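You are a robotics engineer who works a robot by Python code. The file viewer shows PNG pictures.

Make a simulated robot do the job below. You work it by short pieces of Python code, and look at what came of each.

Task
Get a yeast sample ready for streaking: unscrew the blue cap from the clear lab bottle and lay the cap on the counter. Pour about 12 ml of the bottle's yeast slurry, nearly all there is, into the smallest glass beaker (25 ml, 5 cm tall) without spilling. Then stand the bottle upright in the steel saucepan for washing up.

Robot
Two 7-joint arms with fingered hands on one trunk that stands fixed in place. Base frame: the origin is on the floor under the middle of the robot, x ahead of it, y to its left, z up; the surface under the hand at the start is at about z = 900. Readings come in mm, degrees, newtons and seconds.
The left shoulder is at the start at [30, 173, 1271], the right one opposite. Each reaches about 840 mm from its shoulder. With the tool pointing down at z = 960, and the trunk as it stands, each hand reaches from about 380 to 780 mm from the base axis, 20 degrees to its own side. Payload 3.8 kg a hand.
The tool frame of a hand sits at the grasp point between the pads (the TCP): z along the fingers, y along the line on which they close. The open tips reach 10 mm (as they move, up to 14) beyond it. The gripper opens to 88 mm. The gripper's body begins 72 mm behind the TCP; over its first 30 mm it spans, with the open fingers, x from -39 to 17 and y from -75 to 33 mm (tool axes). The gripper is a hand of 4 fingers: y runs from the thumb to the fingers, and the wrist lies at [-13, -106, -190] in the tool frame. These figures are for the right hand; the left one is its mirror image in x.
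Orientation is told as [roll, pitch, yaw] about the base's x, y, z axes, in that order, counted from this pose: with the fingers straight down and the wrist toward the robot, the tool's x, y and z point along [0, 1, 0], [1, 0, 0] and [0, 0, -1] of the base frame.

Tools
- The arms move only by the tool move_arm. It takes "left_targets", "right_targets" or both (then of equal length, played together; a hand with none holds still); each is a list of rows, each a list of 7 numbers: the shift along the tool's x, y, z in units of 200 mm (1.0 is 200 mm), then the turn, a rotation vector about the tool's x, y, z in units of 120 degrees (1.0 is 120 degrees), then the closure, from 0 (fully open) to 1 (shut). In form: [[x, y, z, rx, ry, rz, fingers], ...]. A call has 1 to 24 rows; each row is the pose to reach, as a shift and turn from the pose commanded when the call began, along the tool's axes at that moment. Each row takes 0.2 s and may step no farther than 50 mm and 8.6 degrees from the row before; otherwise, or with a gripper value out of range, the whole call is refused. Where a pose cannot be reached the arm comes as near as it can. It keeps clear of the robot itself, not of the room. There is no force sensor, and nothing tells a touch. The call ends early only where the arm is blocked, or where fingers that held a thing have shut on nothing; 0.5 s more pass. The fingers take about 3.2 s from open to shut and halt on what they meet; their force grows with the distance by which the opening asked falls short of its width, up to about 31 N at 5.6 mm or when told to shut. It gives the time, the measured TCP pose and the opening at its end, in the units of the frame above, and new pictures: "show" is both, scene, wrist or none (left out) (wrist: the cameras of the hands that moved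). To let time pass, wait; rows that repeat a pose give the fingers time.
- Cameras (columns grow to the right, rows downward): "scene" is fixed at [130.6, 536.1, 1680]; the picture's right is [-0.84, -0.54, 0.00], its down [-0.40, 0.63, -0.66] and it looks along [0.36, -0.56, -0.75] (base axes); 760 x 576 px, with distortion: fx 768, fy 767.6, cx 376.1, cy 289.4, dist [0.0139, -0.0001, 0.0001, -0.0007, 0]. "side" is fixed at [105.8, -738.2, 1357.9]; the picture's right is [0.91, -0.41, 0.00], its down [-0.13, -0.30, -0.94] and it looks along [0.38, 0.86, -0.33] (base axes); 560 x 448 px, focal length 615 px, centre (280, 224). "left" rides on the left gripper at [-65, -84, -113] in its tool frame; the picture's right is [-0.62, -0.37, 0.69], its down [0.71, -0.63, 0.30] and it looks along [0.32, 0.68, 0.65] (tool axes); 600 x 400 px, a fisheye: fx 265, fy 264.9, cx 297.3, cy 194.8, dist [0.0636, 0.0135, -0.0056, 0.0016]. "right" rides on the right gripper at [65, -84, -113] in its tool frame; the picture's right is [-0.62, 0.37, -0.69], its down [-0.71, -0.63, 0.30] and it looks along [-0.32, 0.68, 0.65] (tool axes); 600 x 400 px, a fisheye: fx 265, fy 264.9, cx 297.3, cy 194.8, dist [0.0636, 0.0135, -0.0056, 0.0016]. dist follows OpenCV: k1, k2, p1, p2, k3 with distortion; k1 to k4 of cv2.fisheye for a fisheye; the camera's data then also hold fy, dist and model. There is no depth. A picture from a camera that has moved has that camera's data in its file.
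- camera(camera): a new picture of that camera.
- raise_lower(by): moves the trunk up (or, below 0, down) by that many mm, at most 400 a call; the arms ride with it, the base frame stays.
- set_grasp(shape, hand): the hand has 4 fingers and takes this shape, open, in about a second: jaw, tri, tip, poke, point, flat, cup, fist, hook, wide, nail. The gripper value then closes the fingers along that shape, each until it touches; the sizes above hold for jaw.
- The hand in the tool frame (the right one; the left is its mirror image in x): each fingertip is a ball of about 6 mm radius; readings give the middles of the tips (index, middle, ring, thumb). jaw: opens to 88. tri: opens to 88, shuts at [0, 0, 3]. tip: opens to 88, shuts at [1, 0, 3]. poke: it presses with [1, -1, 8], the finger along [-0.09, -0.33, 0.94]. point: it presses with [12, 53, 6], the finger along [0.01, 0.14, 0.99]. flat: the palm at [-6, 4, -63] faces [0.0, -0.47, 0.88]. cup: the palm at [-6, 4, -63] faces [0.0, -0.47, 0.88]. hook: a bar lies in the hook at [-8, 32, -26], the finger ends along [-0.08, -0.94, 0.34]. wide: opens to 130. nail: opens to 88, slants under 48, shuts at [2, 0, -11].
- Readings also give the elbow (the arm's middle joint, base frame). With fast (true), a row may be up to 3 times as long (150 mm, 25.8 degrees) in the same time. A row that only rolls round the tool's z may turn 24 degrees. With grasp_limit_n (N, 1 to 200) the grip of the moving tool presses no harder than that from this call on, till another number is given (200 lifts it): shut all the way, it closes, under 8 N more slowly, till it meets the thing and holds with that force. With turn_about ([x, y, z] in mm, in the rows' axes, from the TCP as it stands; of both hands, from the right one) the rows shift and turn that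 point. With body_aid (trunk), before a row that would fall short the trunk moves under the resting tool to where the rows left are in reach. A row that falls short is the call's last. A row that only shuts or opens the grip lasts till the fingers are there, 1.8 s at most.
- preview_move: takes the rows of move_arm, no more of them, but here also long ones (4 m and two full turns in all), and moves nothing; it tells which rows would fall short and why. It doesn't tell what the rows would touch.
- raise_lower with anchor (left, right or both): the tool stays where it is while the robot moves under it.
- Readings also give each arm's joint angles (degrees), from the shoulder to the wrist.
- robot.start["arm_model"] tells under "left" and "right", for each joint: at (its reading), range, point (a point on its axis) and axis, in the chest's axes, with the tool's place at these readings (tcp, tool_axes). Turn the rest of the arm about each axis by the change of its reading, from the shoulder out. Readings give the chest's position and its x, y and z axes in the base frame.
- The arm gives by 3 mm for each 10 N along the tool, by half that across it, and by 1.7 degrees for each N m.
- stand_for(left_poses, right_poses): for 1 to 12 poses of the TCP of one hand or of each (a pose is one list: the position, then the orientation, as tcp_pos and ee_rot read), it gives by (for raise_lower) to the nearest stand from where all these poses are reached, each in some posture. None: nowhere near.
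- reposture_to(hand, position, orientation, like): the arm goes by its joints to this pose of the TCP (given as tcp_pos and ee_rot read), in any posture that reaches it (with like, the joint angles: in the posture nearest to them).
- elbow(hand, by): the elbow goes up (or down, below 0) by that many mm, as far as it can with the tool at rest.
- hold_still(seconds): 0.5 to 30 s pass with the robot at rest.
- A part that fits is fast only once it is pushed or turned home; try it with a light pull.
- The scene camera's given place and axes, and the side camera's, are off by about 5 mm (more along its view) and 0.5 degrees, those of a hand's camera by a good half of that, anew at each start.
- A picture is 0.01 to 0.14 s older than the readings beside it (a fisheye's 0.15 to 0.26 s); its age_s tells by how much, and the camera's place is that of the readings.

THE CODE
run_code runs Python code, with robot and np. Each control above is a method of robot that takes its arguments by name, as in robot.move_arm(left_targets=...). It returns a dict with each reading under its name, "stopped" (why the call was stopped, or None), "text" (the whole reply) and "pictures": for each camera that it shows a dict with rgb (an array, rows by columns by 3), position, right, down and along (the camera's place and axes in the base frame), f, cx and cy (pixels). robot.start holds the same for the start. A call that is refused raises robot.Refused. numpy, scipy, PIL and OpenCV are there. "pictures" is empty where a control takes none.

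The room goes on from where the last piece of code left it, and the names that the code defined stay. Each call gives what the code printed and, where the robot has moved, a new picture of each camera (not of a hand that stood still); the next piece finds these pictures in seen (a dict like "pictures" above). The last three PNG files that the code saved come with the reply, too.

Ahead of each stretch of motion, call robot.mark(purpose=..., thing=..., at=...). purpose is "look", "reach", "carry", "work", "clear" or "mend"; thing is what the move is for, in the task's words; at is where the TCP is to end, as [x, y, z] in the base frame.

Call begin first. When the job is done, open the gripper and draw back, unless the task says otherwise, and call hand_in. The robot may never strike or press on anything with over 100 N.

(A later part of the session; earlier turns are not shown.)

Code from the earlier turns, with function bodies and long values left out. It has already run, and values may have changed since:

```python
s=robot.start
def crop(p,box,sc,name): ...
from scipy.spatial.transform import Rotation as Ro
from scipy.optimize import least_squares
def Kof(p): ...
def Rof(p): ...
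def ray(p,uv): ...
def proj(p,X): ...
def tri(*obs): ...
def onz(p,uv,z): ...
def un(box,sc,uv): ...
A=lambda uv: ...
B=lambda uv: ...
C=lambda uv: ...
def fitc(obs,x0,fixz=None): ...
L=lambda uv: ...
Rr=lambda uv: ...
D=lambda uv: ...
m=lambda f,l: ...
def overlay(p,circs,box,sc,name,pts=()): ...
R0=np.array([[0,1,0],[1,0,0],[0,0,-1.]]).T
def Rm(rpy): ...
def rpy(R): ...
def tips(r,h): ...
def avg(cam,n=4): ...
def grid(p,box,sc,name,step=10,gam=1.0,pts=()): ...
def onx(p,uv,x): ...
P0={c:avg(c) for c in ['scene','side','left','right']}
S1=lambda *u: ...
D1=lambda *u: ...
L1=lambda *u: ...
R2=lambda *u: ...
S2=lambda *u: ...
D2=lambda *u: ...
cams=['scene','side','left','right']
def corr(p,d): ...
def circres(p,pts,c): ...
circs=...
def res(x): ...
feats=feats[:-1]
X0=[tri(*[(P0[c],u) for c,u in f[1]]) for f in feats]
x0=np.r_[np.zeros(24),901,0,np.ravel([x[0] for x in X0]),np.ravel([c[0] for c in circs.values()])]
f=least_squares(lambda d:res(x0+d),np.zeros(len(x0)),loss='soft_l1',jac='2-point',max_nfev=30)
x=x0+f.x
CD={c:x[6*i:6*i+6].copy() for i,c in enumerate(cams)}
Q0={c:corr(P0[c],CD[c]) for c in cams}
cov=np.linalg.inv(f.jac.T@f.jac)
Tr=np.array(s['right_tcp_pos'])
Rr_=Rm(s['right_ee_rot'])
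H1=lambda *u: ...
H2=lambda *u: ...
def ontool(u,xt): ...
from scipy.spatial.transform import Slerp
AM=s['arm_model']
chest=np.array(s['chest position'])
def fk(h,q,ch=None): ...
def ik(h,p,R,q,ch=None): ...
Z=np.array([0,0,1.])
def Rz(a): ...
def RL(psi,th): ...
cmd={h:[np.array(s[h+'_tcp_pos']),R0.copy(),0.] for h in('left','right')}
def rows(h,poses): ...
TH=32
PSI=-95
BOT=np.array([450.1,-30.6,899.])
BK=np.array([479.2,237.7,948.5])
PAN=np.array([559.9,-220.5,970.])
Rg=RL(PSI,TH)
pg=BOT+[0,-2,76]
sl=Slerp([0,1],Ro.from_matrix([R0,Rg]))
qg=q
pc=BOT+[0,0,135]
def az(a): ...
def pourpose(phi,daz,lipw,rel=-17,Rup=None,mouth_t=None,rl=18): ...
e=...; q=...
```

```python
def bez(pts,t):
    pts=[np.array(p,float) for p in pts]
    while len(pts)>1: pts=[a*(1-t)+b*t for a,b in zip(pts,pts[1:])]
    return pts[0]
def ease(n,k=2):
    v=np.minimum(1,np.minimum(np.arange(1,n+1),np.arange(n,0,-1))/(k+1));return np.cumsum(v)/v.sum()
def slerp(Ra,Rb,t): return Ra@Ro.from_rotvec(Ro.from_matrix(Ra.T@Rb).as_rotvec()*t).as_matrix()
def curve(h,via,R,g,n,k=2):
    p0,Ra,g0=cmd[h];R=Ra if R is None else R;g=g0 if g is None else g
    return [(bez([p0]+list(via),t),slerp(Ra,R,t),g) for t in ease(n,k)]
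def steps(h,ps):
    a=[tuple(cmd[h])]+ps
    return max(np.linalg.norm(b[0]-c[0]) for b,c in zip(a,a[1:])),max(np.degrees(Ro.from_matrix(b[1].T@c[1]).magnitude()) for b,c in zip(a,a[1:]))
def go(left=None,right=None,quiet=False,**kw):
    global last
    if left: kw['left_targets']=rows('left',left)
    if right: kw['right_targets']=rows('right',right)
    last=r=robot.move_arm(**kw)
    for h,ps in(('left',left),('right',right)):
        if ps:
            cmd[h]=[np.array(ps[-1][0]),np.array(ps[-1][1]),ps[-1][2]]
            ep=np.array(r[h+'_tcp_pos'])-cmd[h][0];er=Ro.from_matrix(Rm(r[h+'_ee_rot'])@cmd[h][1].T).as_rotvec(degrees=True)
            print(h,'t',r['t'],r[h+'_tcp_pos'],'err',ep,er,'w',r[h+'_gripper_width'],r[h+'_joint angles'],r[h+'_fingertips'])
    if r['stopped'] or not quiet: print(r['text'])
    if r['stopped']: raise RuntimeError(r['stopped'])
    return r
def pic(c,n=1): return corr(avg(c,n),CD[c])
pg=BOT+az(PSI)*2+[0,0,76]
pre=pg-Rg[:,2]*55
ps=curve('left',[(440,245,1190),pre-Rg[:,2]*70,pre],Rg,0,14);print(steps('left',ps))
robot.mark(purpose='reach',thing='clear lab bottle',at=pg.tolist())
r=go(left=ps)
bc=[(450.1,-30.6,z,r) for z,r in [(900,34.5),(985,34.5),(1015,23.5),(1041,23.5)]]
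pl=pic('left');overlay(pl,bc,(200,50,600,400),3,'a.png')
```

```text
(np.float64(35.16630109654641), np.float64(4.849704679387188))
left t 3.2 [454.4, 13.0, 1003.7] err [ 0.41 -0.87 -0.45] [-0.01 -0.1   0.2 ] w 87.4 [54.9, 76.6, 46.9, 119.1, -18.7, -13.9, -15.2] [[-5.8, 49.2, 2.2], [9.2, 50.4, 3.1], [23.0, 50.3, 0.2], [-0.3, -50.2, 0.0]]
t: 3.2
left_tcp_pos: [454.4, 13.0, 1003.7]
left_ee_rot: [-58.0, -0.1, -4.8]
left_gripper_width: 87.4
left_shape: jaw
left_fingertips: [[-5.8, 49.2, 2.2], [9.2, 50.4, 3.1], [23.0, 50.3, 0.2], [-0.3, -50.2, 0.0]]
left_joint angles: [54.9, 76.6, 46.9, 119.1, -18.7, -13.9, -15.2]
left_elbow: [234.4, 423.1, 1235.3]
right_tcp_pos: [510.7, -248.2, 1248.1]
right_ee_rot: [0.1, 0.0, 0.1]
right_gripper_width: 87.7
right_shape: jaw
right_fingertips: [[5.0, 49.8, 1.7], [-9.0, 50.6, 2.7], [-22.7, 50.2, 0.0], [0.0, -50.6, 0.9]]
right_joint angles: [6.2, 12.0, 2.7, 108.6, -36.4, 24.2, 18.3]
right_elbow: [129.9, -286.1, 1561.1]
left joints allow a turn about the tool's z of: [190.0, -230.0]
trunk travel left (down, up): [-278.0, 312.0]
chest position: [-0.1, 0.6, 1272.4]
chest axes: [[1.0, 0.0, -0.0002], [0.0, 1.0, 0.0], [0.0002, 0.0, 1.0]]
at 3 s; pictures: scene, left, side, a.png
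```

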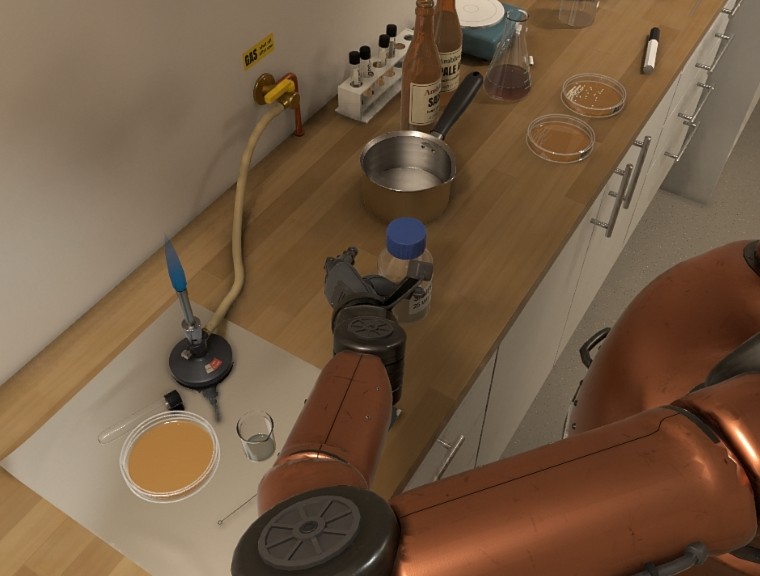

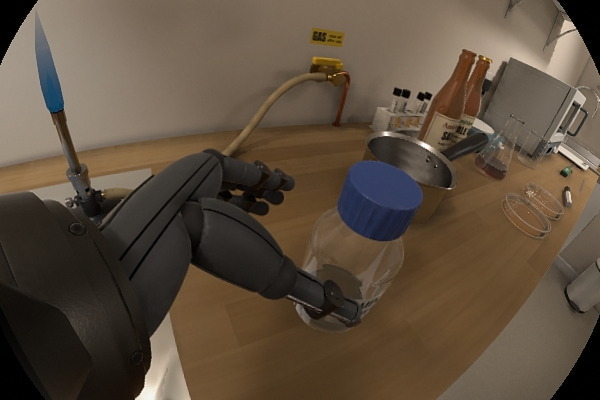

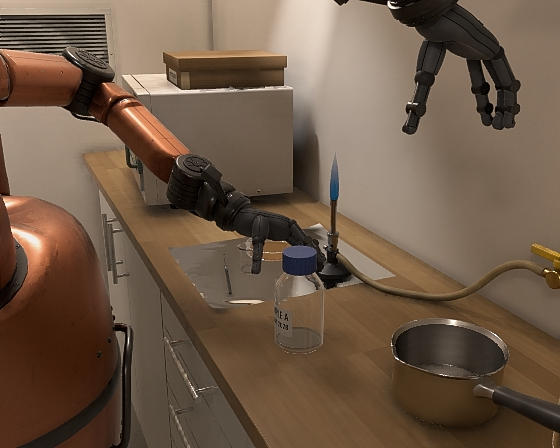

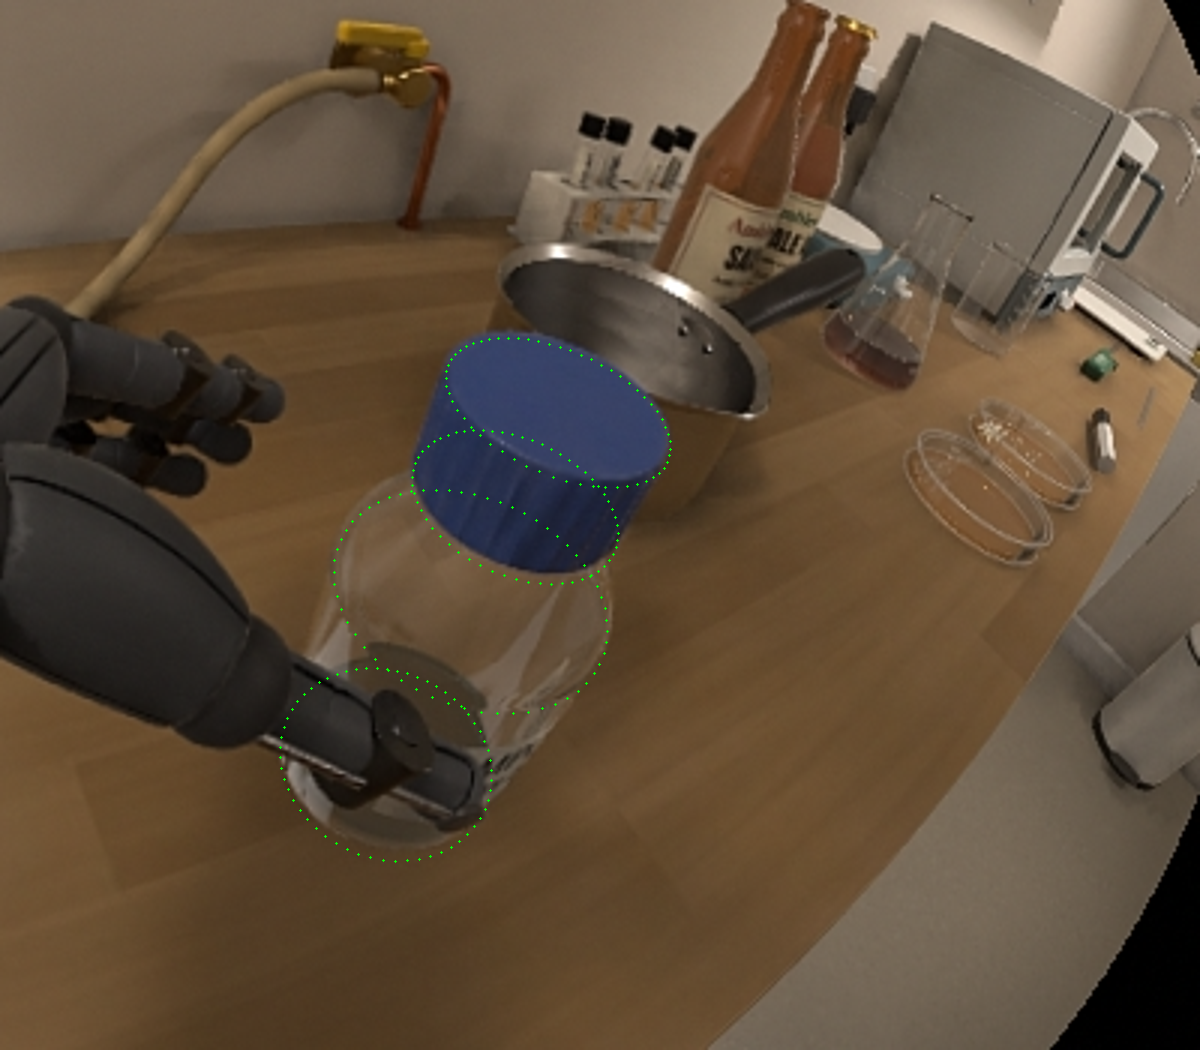

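```python
BOT=np.array([450.6,-31.0,899.5])
pg=BOT+az(PSI)*1.5+[0,0,75.5]
ps=curve('left',[pg+[0,0,8]-az(PSI)*25,pg],None,0,5,k=1)
ps+=[(pg,Rg,1.0)]
r=go(left=ps,quiet=True)
bc=[(BOT[0],BOT[1],z,r) for z,r in [(902,34.5),(987,34.5),(1017,23.5),(1042,23.5)]]
pl=pic('left');overlay(pl,bc,(150,100,500,400),3,'a.png')
overlay(pic('side',2),bc,(220,210,360,370),6,'b.png')
```

```text
left t 6.3 [451.1, -30.3, 977.1] err [0.63 2.19 2.1 ] [ 0.17 -0.32  0.1 ] w 62.4 [49.0, 83.2, 43.7, 116.2, -19.1, -20.0, -16.5] [[-5.3, 35.9, 4.8], [8.9, 37.4, 2.8], [22.7, 34.6, 0.0], [-0.6, -37.7, 2.1]]
at 6 s; pictures: scene, left, side, a.png, b.png
```

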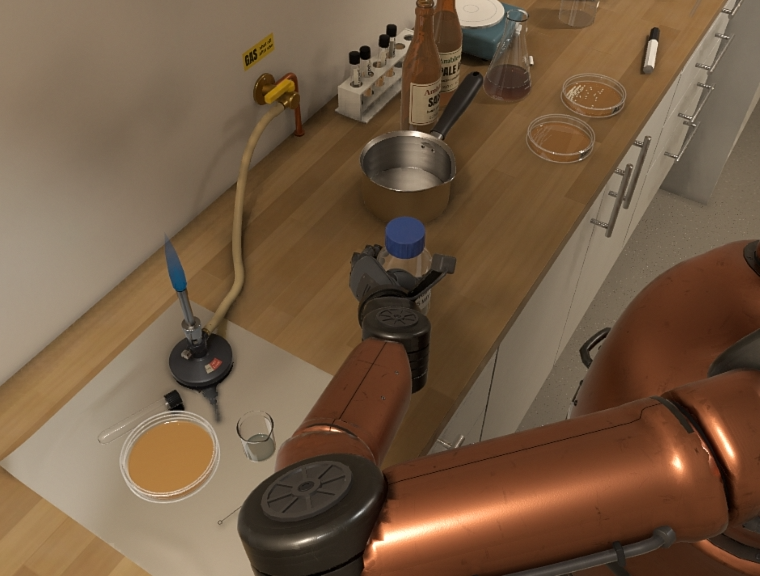

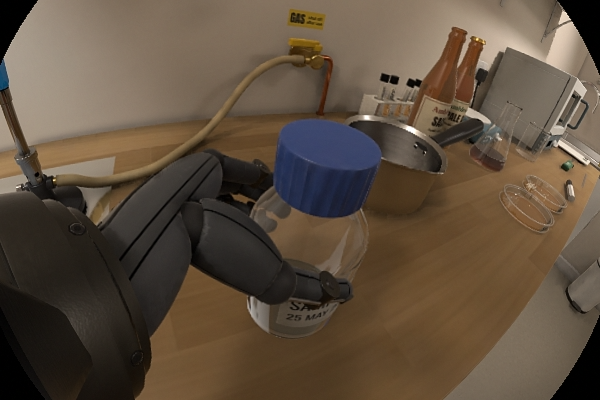

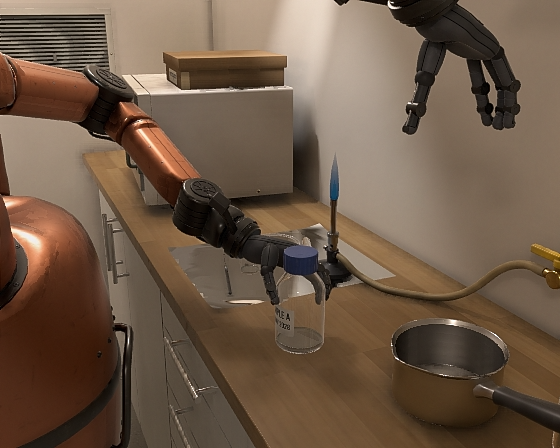

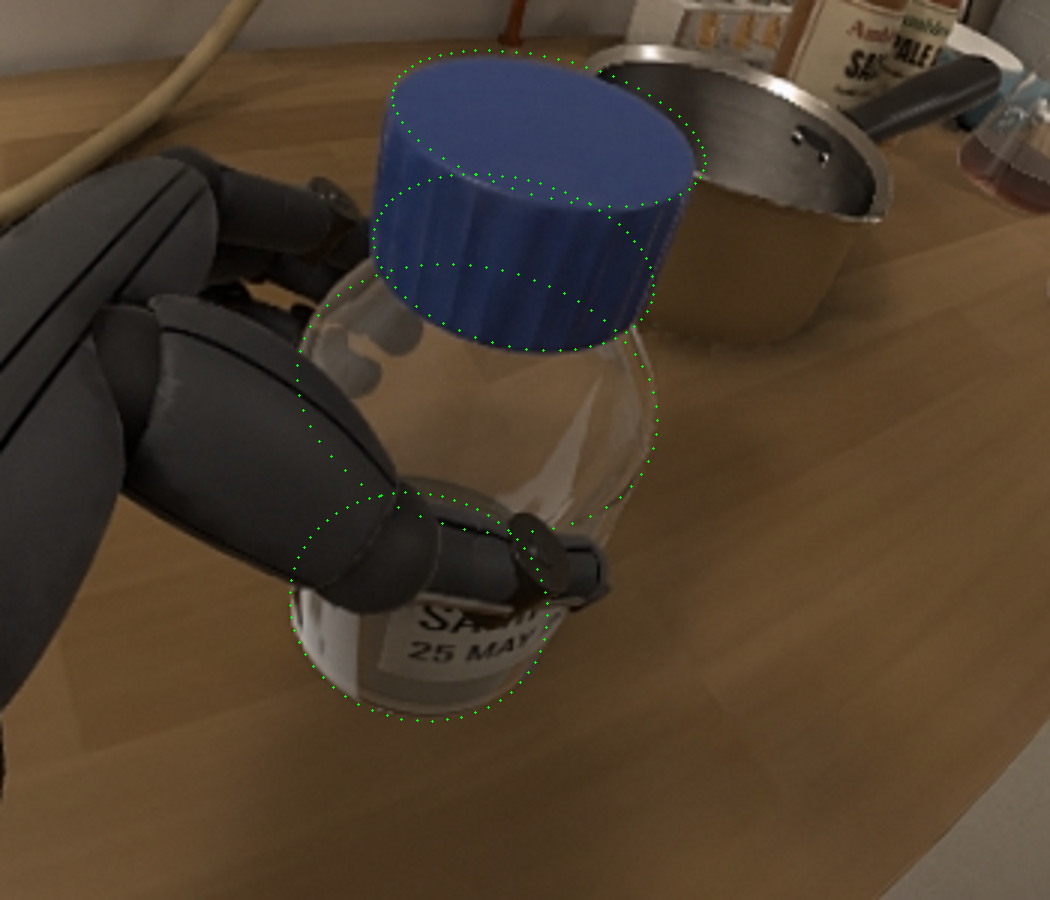

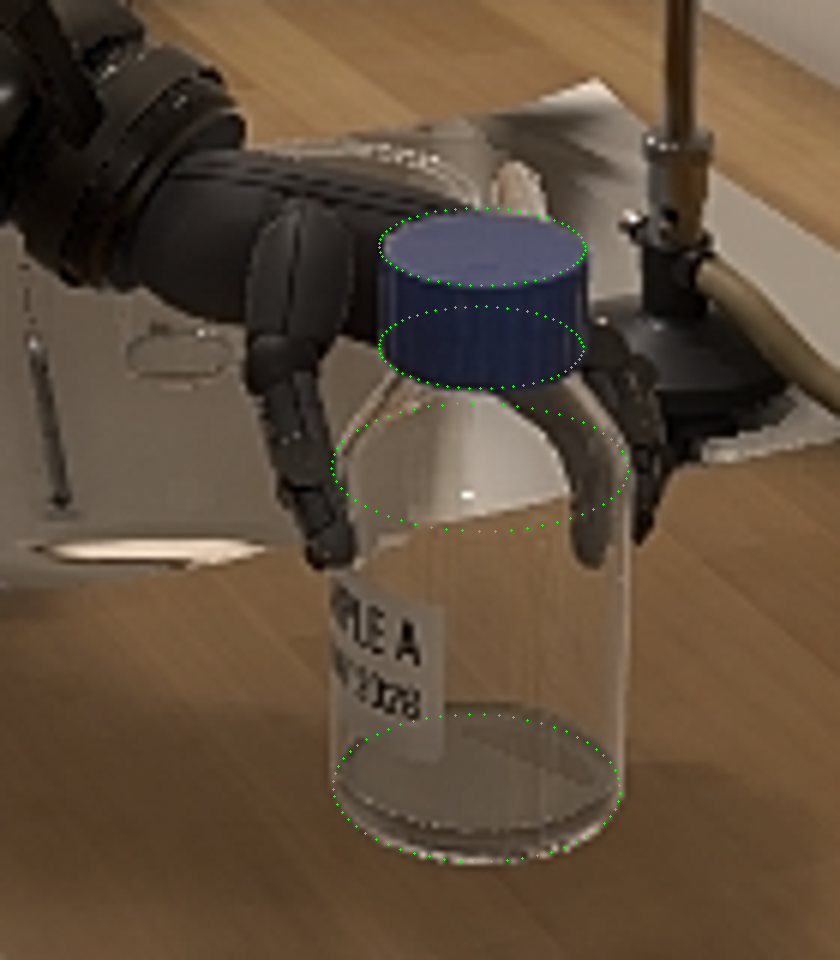

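```python
CAP=np.array([451.2,-31.3,1041.5])
robot.mark(purpose='reach',thing='blue cap',at=[451.2,-31.3,1032])
r=robot.set_grasp(shape='tri',hand='right');print(r['right_fingertips'],r['right_gripper_width'],r['left_tcp_pos'],r['left_gripper_width'])
grid(pic('side'),(380,0,540,145),6,'a.png',gam=.55)
for y0 in(0,15,30):
    pc=CAP-[0,0,9]
    print(y0,robot.preview_move(right_targets=rows('right',[(pc+[0,0,50],Rz(y0)@R0,0)]+[(pc,Rz(y)@R0,0) for y in (y0,60,100,130,150,165,179,195,210,225)]))['text'])
```

```text
[[7.2, 48.9, 2.5], [-7.3, 50.1, 2.6], [-21.0, -5.8, -42.8], [0.0, -50.6, 0.9]] 86.4 [451.0, -30.3, 976.9] 62.2
0 every row is in reach
right fingertips at the last pose, as now bent (base frame): [[422.0, -71.0, 1031.0], [411.0, -62.0, 1030.0], [441.0, -13.0, 1076.0], [487.0, 4.0, 1032.0]]
15 every row is in reach
right fingertips at the last pose, as now bent (base frame): [[422.0, -71.0, 1031.0], [411.0, -62.0, 1030.0], [441.0, -13.0, 1076.0], [487.0, 4.0, 1032.0]]
30 every row is in reach
right fingertips at the last pose, as now bent (base frame): [[422.0, -71.0, 1031.0], [411.0, -62.0, 1030.0], [441.0, -13.0, 1076.0], [487.0, 4.0, 1032.0]]
at 7 s; pictures: scene, side, a.png
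```

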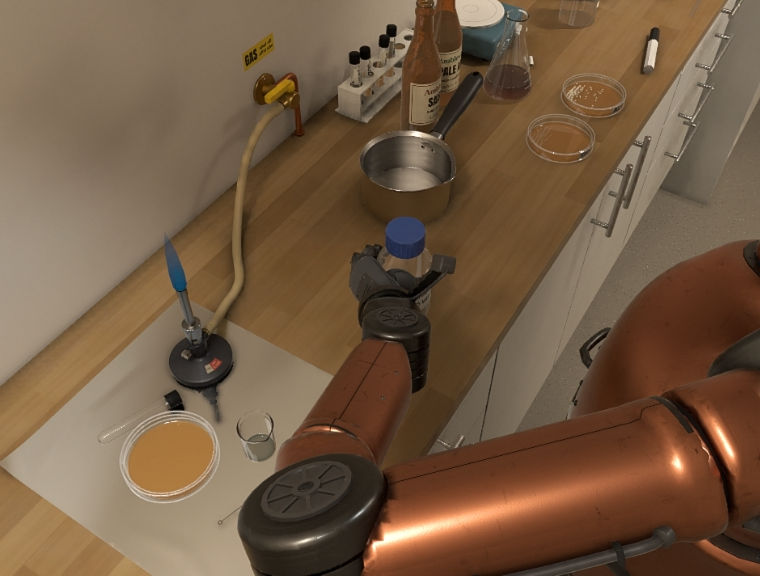

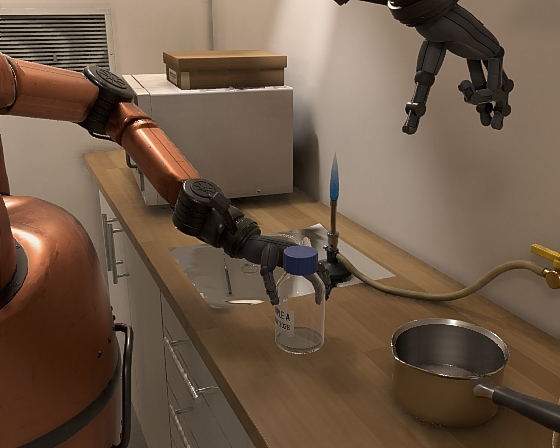

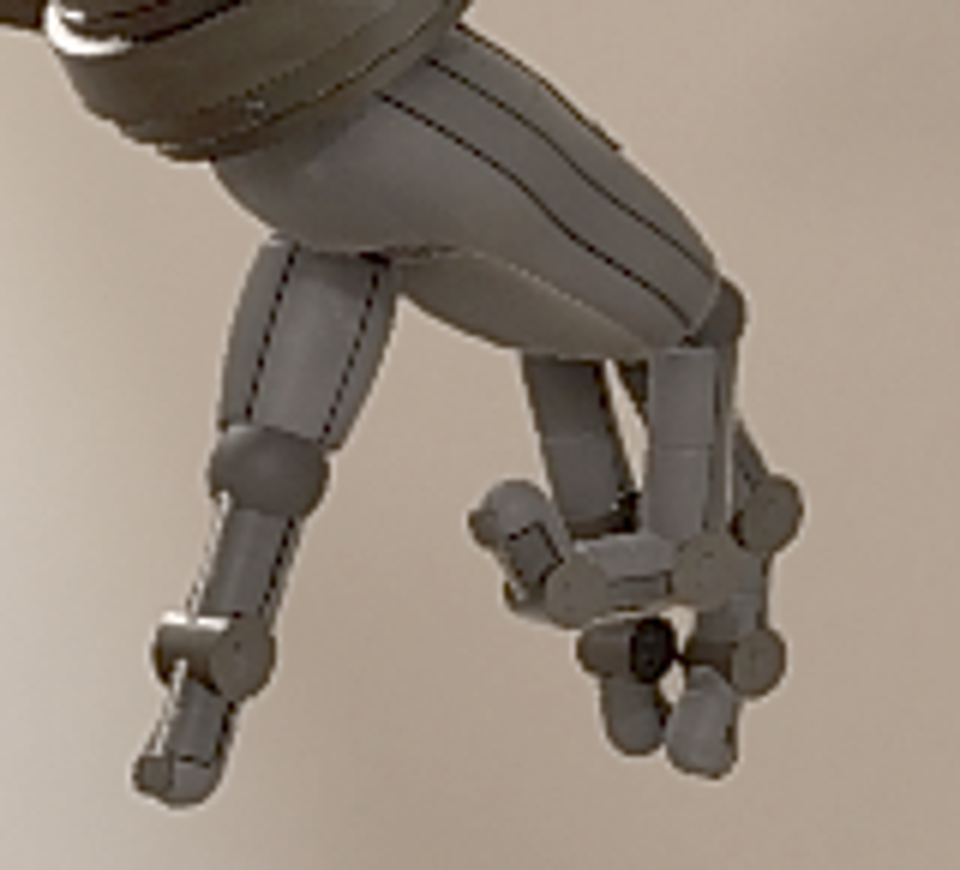

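```python
Y0=20
pc=CAP-[0,0,9.5]
ps=curve('right',[(470,-100,1200),pc+[0,0,90],pc+[0,0,35]],Rz(Y0)@R0,0.3,12);print(steps('right',ps))
r=go(right=ps,quiet=True);print(r['right_elbow'])
cc=[(CAP[0],CAP[1],z,23.5) for z in(1016,1041.5)]
overlay(pic('right'),cc,(50,130,400,400),3,'a.png')
overlay(pic('left'),cc,(150,0,500,300),3,'b.png',tips(r,'right'))
```

```text
(np.float64(42.25699272652978), np.float64(2.0000000000000036))
right t 10.0 [451.0, -31.2, 1066.8] err [-0.2  0.1 -0.2] [-0.15 -0.16 -0.  ] w 58.0 [-8.9, 38.1, 6.5, 127.4, -138.5, 24.4, 122.9] [[7.5, 36.0, 2.7], [-7.2, 37.3, 3.1], [-20.6, -6.7, -45.7], [0.4, -37.5, 3.0]]
[251.9, -216.7, 1505.1]
at 10 s; pictures: scene, right, side, a.png, b.png
```

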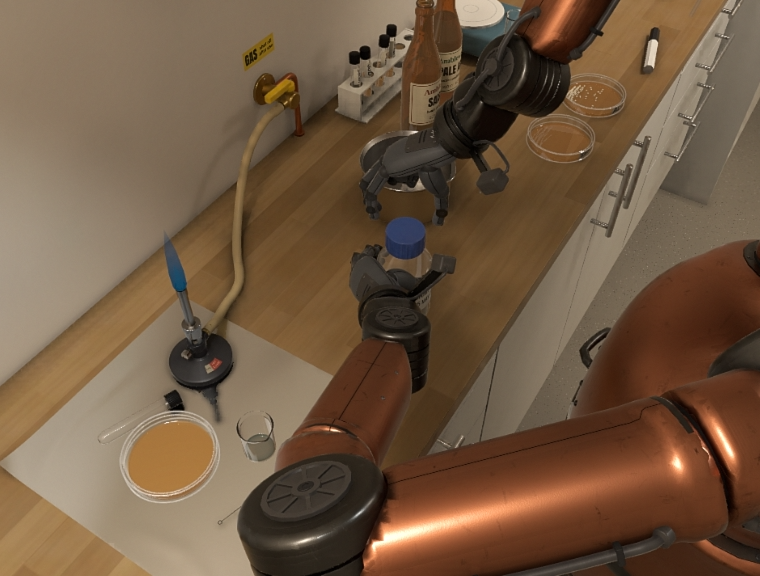

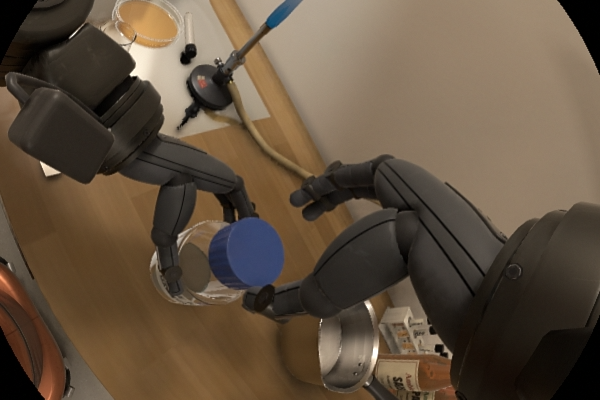

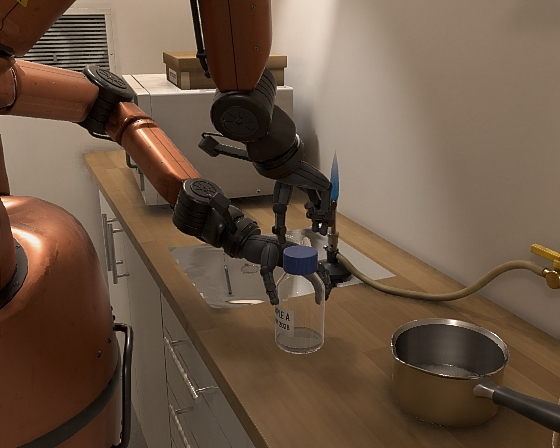

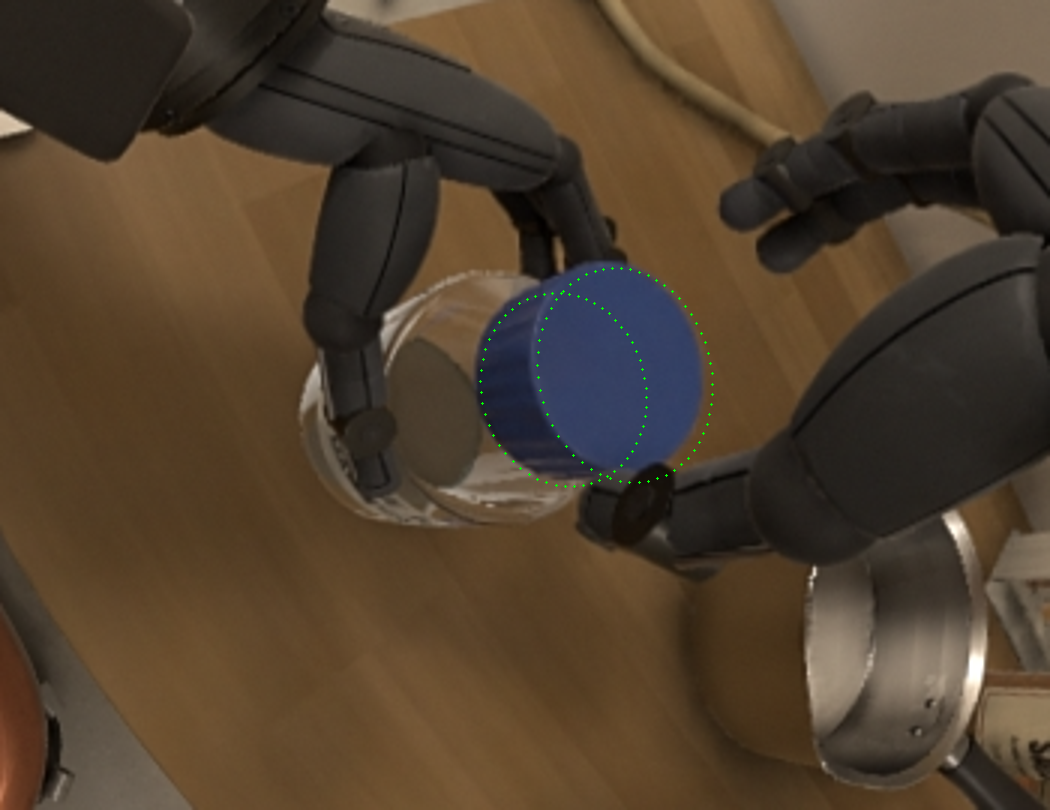

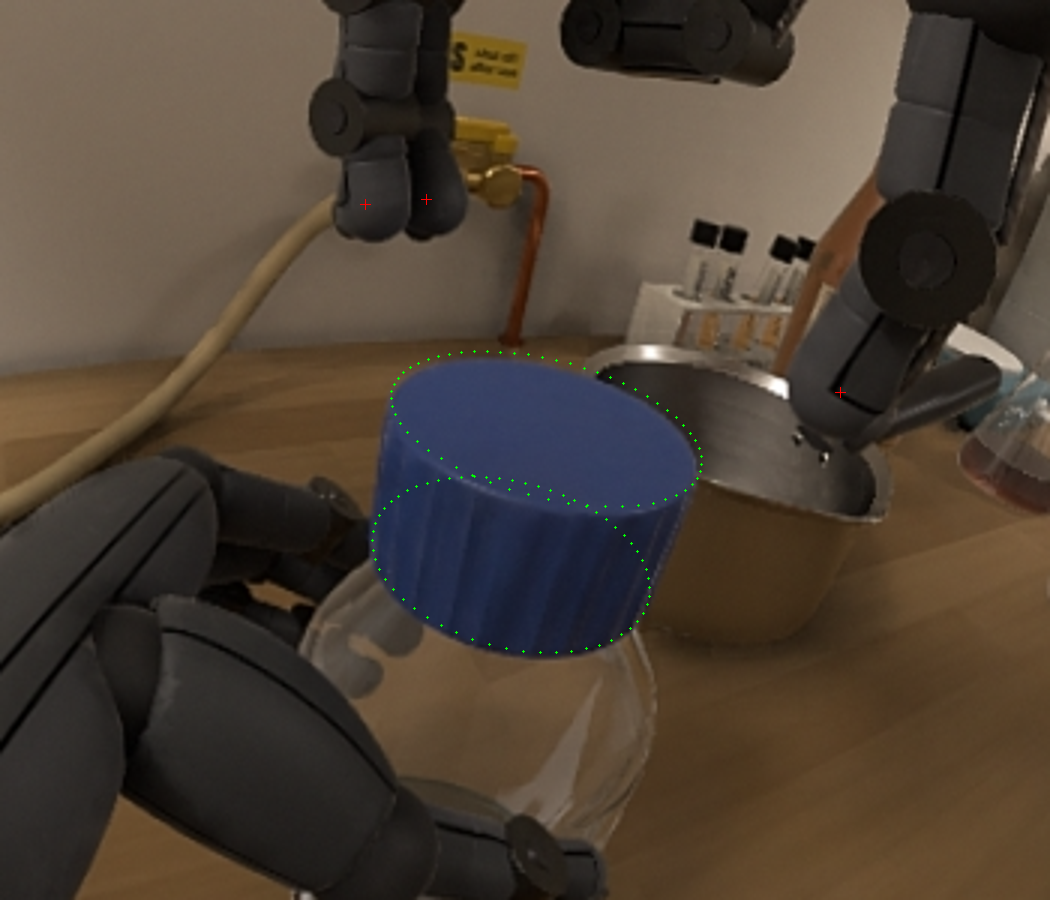

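```python
print([l for l in last['text'].split('\n') if 'allow' in l])
CAP=np.array([451.2,-30.6,1041.]);pc=CAP-[0,0,9]
print(robot.preview_move(right_targets=rows('right',[(pc,Rz(y)@R0,0) for y in range(20,215,10)]))['text'])
q=last['right_joint angles']
for y in range(20,220,10):
    q,e=ik('right',pc,Rz(y)@R0,q)
    if y%20==0:print(y,q.round(),round(e,3),fk('right',q)[2][[3,5]].ravel().round())
ps=curve('right',[pc],None,0.3,3,k=1);ps+=[(pc,ps[-1][1],1.0)]
r=go(right=ps)
grid(pic('left'),(150,0,500,350),3,'b.png',gam=.7)
```

```text
["right joints allow a turn about the tool's z of: [210.0, -340.0]"]
every row is in reach
right fingertips at the last pose, as now bent (base frame): [[424.0, -55.0, 1030.0], [416.0, -43.0, 1030.0], [446.0, -10.0, 1079.0], [484.0, -13.0, 1031.0]]
20 [  -4.   44.    9.  126. -146.   29.  127.] 0.0 [ 279. -221. 1474.  356.  -79. 1222.]
40 [   5.   44.   14.  123. -158.   16.  115.] 0.0 [ 279. -256. 1463.  378. -108. 1222.]
60 [  11.   46.   17.  117. -162.   -1.   98.] 0.0 [ 281. -276. 1449.  409. -129. 1222.]
80 [   9.   48.   15.  109. -163.  -19.   83.] 0.0 [ 289. -270. 1441.  445. -137. 1222.]
100 [   4.   51.    9.   99. -164.  -37.   69.] 0.0 [ 302. -246. 1433.  482. -133. 1222.]
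120 [  -3.   55.    1.   89. -164.  -54.   56.] 0.001 [ 314. -209. 1424.  515. -116. 1222.]
140 [ -12.   60.   -8.   80. -164.  -68.   41.] 0.001 [ 322. -165. 1413.  540.  -89. 1222.]
160 [ -20.   66.  -18.   73. -164.  -79.   26.] 0.001 [ 323. -117. 1400.  555.  -55. 1222.]
180 [ -29.   71.  -28.   69. -164.  -86.    8.] 0.001 [ 314.  -70. 1389.  557.  -18. 1222.]
200 [ -37.   76.  -38.   68. -164.  -88.  -11.] 0.001 [ 297.  -25. 1382.  547.   17. 1222.]
right t 12.6 [451.2, -31.7, 1031.7] err [ 0.  -1.1 -0.3] [-0.09 -0.03  0.  ] w 33.2 [-3.9, 44.1, 9.7, 126.7, -144.7, 29.3, 125.8] [[8.0, 25.2, 3.2], [-9.3, 24.4, 3.3], [-21.0, -5.9, -50.9], [-0.3, -25.4, 1.6]]
t: 12.6
left_tcp_pos: [450.8, -30.5, 977.2]
left_ee_rot: [-57.8, -0.1, -4.9]
left_gripper_width: 62.2
left_shape: jaw
left_fingertips: [[-5.3, 35.9, 4.8], [8.9, 37.4, 2.8], [22.7, 34.6, 0.0], [0.0, -37.8, 3.5]]
left_joint angles: [48.9, 83.1, 43.7, 116.2, -18.9, -20.0, -16.4]
left_elbow: [260.5, 395.2, 1206.2]
right_tcp_pos: [451.2, -31.7, 1031.7]
right_ee_rot: [-0.1, 0.0, 20.0]
right_gripper_width: 33.2
right_shape: tri
right_fingertips: [[8.0, 25.2, 3.2], [-9.3, 24.4, 3.3], [-21.0, -5.9, -50.9], [-0.3, -25.4, 1.6]]
right_joint angles: [-3.9, 44.1, 9.7, 126.7, -144.7, 29.3, 125.8]
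right_elbow: [278.6, -221.2, 1474.8]
right joints allow a turn about the tool's z of: [210.0, -340.0]
trunk travel left (down, up): [-278.0, 312.0]
chest position: [-0.3, 0.5, 1272.4]
chest axes: [[1.0, 0.0, -0.0001], [0.0, 1.0, 0.0001], [0.0001, -0.0001, 1.0]]
at 13 s; pictures: scene, right, side, b.png
```

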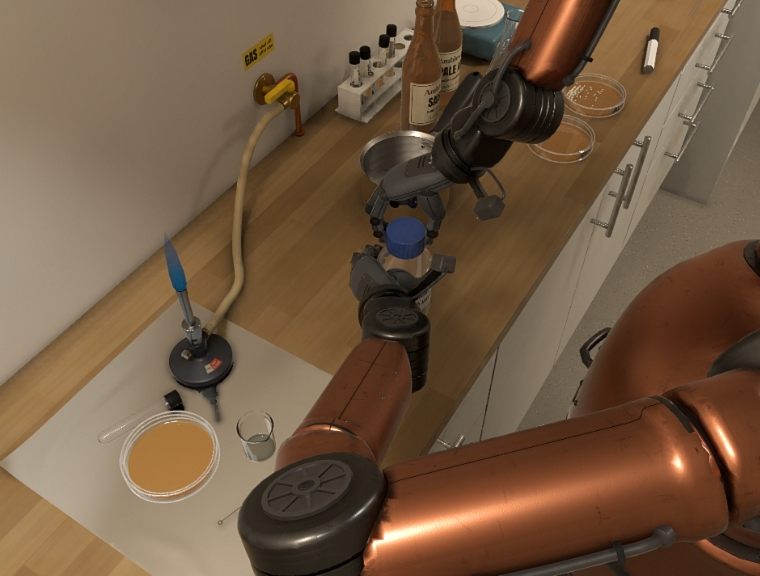

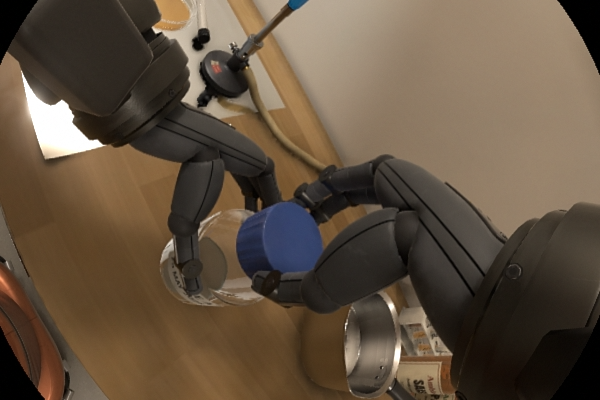

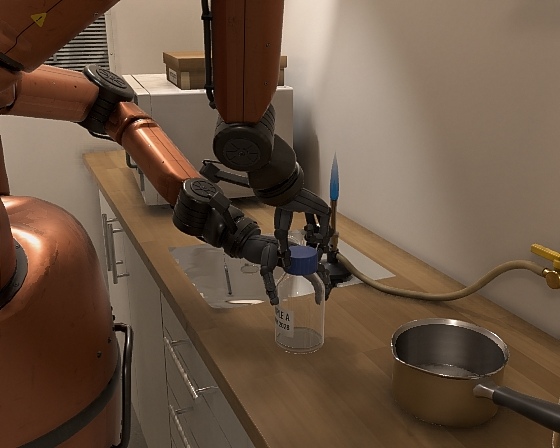

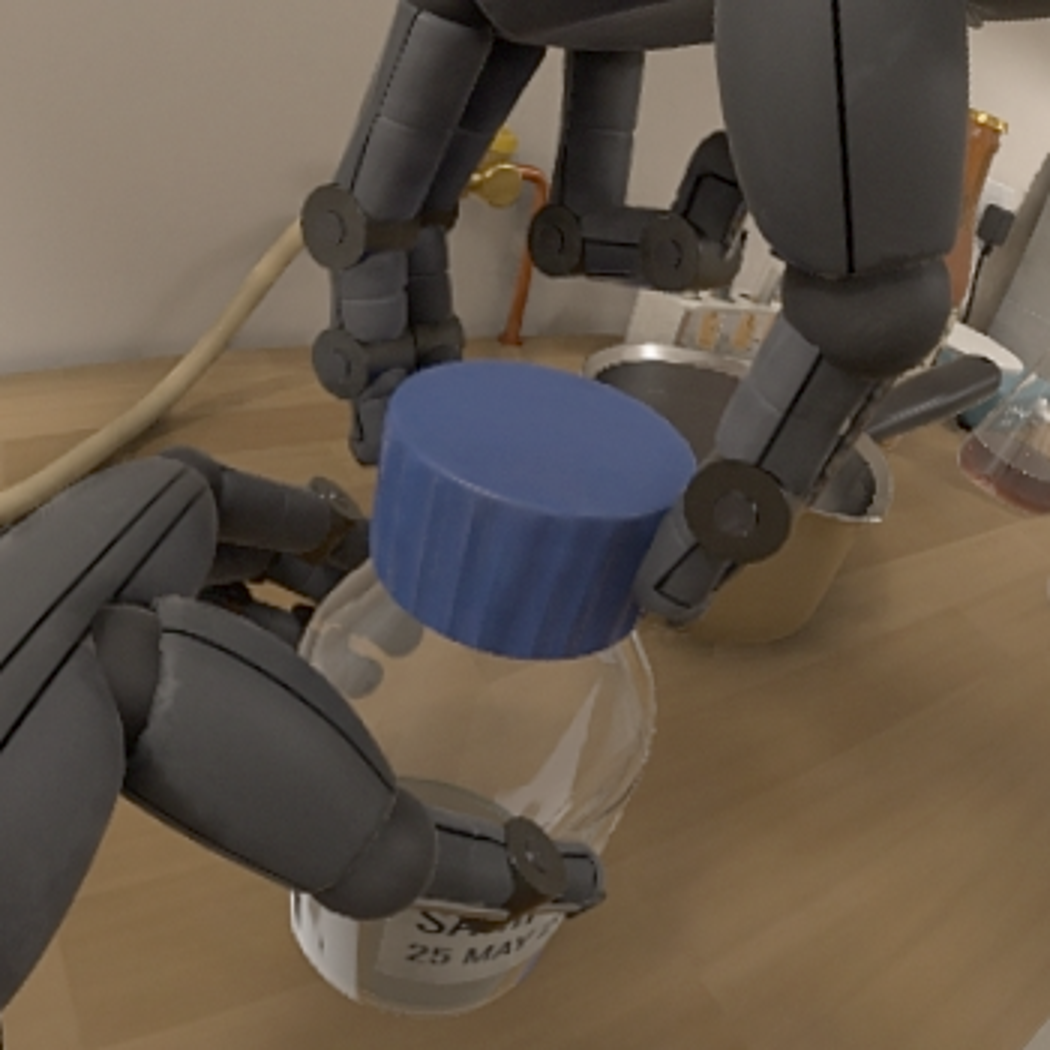

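```python
pc=np.array([451.2,-31.2,1032.])
robot.mark(purpose='work',thing='blue cap',at=(pc+[0,0,2]).tolist())
def turn(y0,y1,n,z0,z1,g,k=2): return [(np.array([pc[0],pc[1],z0+(z1-z0)*t]),Rz(y0+(y1-y0)*t)@R0,g) for t in ease(n,k)]
ps=turn(20,90,11,1032,1032.8,1.0);print(steps('right',ps))
r=go(right=ps,quiet=True);print(r['left_tcp_pos'],r['left_ee_rot'],r['left_fingertips'])
grid(pic('left'),(150,0,500,350),3,'b.png',gam=.7)
```

```text
(np.float64(0.6007311503093442), np.float64(7.777777777777798))
right t 15.3 [449.2, -30.9, 1033.9] err [-2.   0.3  1.1] [0.5 0.3 0.5] w 29.4 [0.8, 48.2, 3.9, 104.0, -151.0, -31.1, 66.2] [[10.1, 22.6, 3.8], [-5.7, 27.2, 3.5], [-20.5, -4.3, -55.7], [-10.5, -23.8, 0.3]]
[451.5, -30.3, 976.3] [-58.0, 0.2, -4.8] [[-4.5, 35.6, 3.5], [9.6, 36.6, 2.8], [22.7, 34.6, 0.0], [-1.3, -38.0, 2.9]]
at 15 s; pictures: scene, right, side, b.png
```

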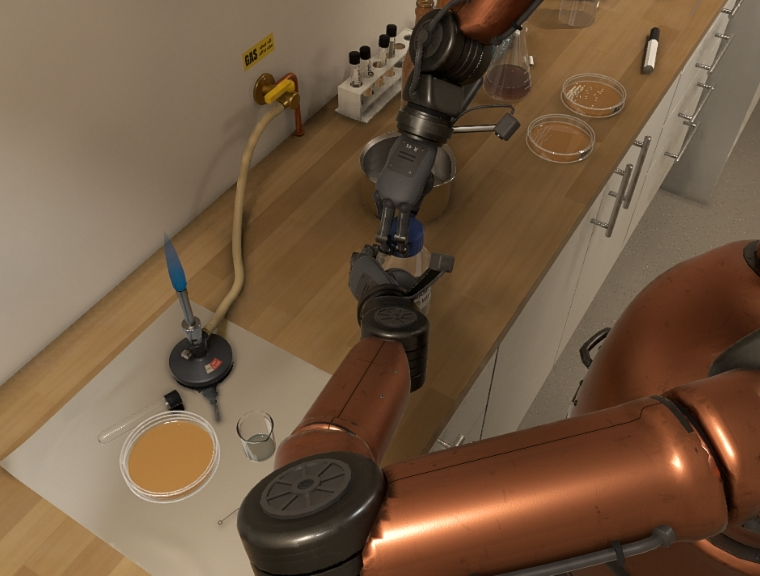

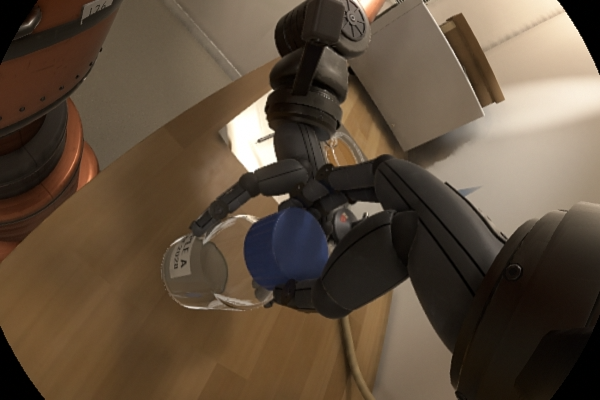

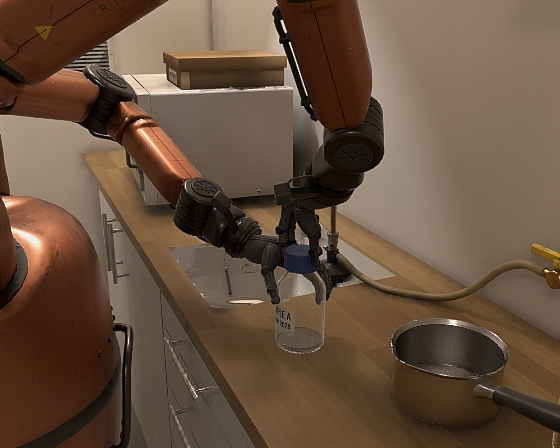

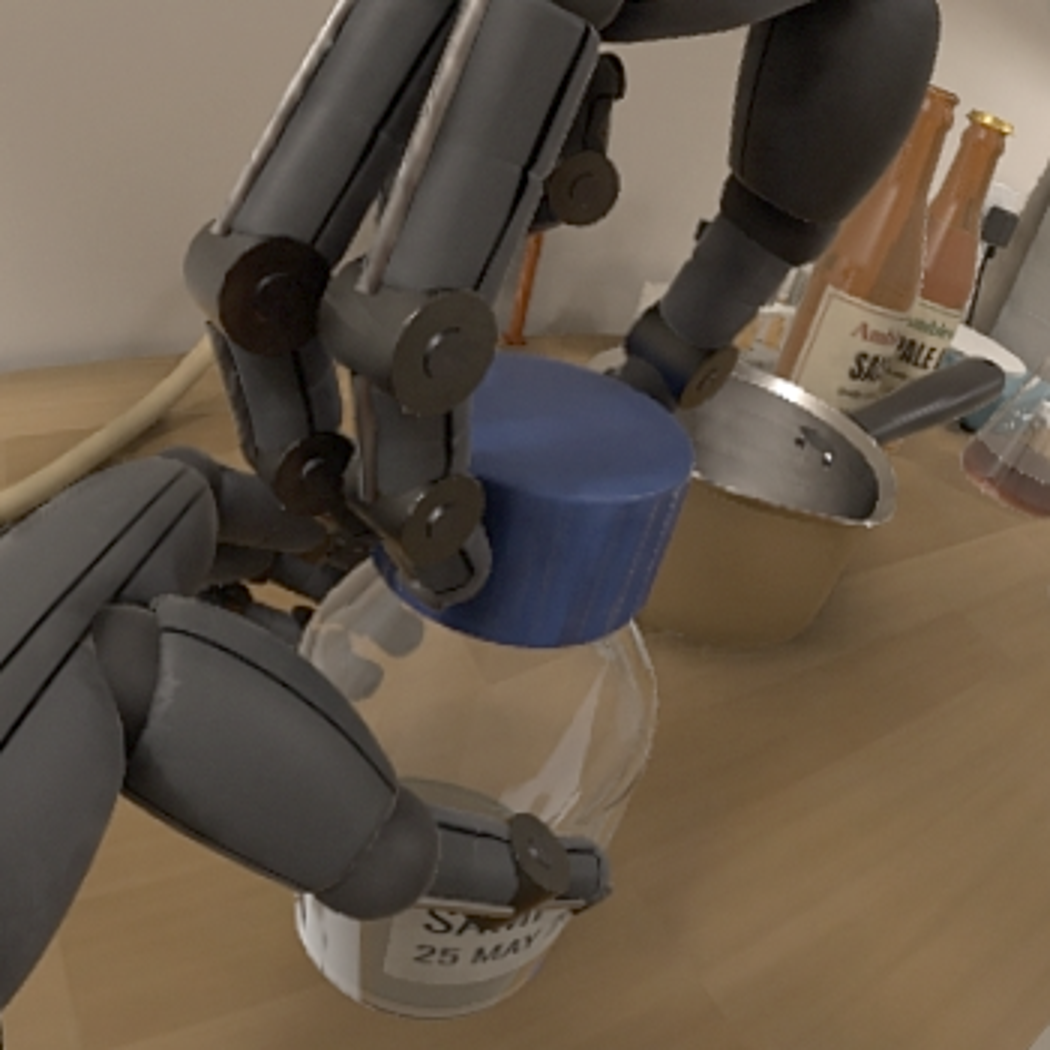

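```python
ps=turn(90,205,16,1032.8,1034.2,1.0);print(steps('right',ps))
r=go(right=ps,quiet=True);print(r['left_tcp_pos'],r['left_ee_rot'],r['left_fingertips'])
print([l for l in last['text'].split('\n') if 'allow' in l])
grid(pic('left'),(150,0,500,350),3,'b.png',gam=.7)
```

```text
(np.float64(0.10000000000013642), np.float64(8.214285714285735))
right t 19.0 [451.9, -30.7, 1034.3] err [0.7 0.5 0.1] [ 0.05  0.13 -0.  ] w 31.1 [-46.8, 84.3, -58.2, 69.1, -148.5, -92.3, -25.8] [[8.3, 24.3, 3.7], [-5.7, 24.9, 3.1], [-20.5, -4.3, -55.7], [1.5, -26.1, 3.3]]
[451.7, -32.2, 976.3] [-58.0, 0.1, -4.9] [[-4.5, 35.6, 3.5], [8.7, 38.2, 3.1], [22.7, 34.6, 0.0], [-0.2, -37.4, 4.1]]
["right joints allow a turn about the tool's z of: [360.0, -150.0]"]
at 19 s; pictures: scene, right, side, b.png
```

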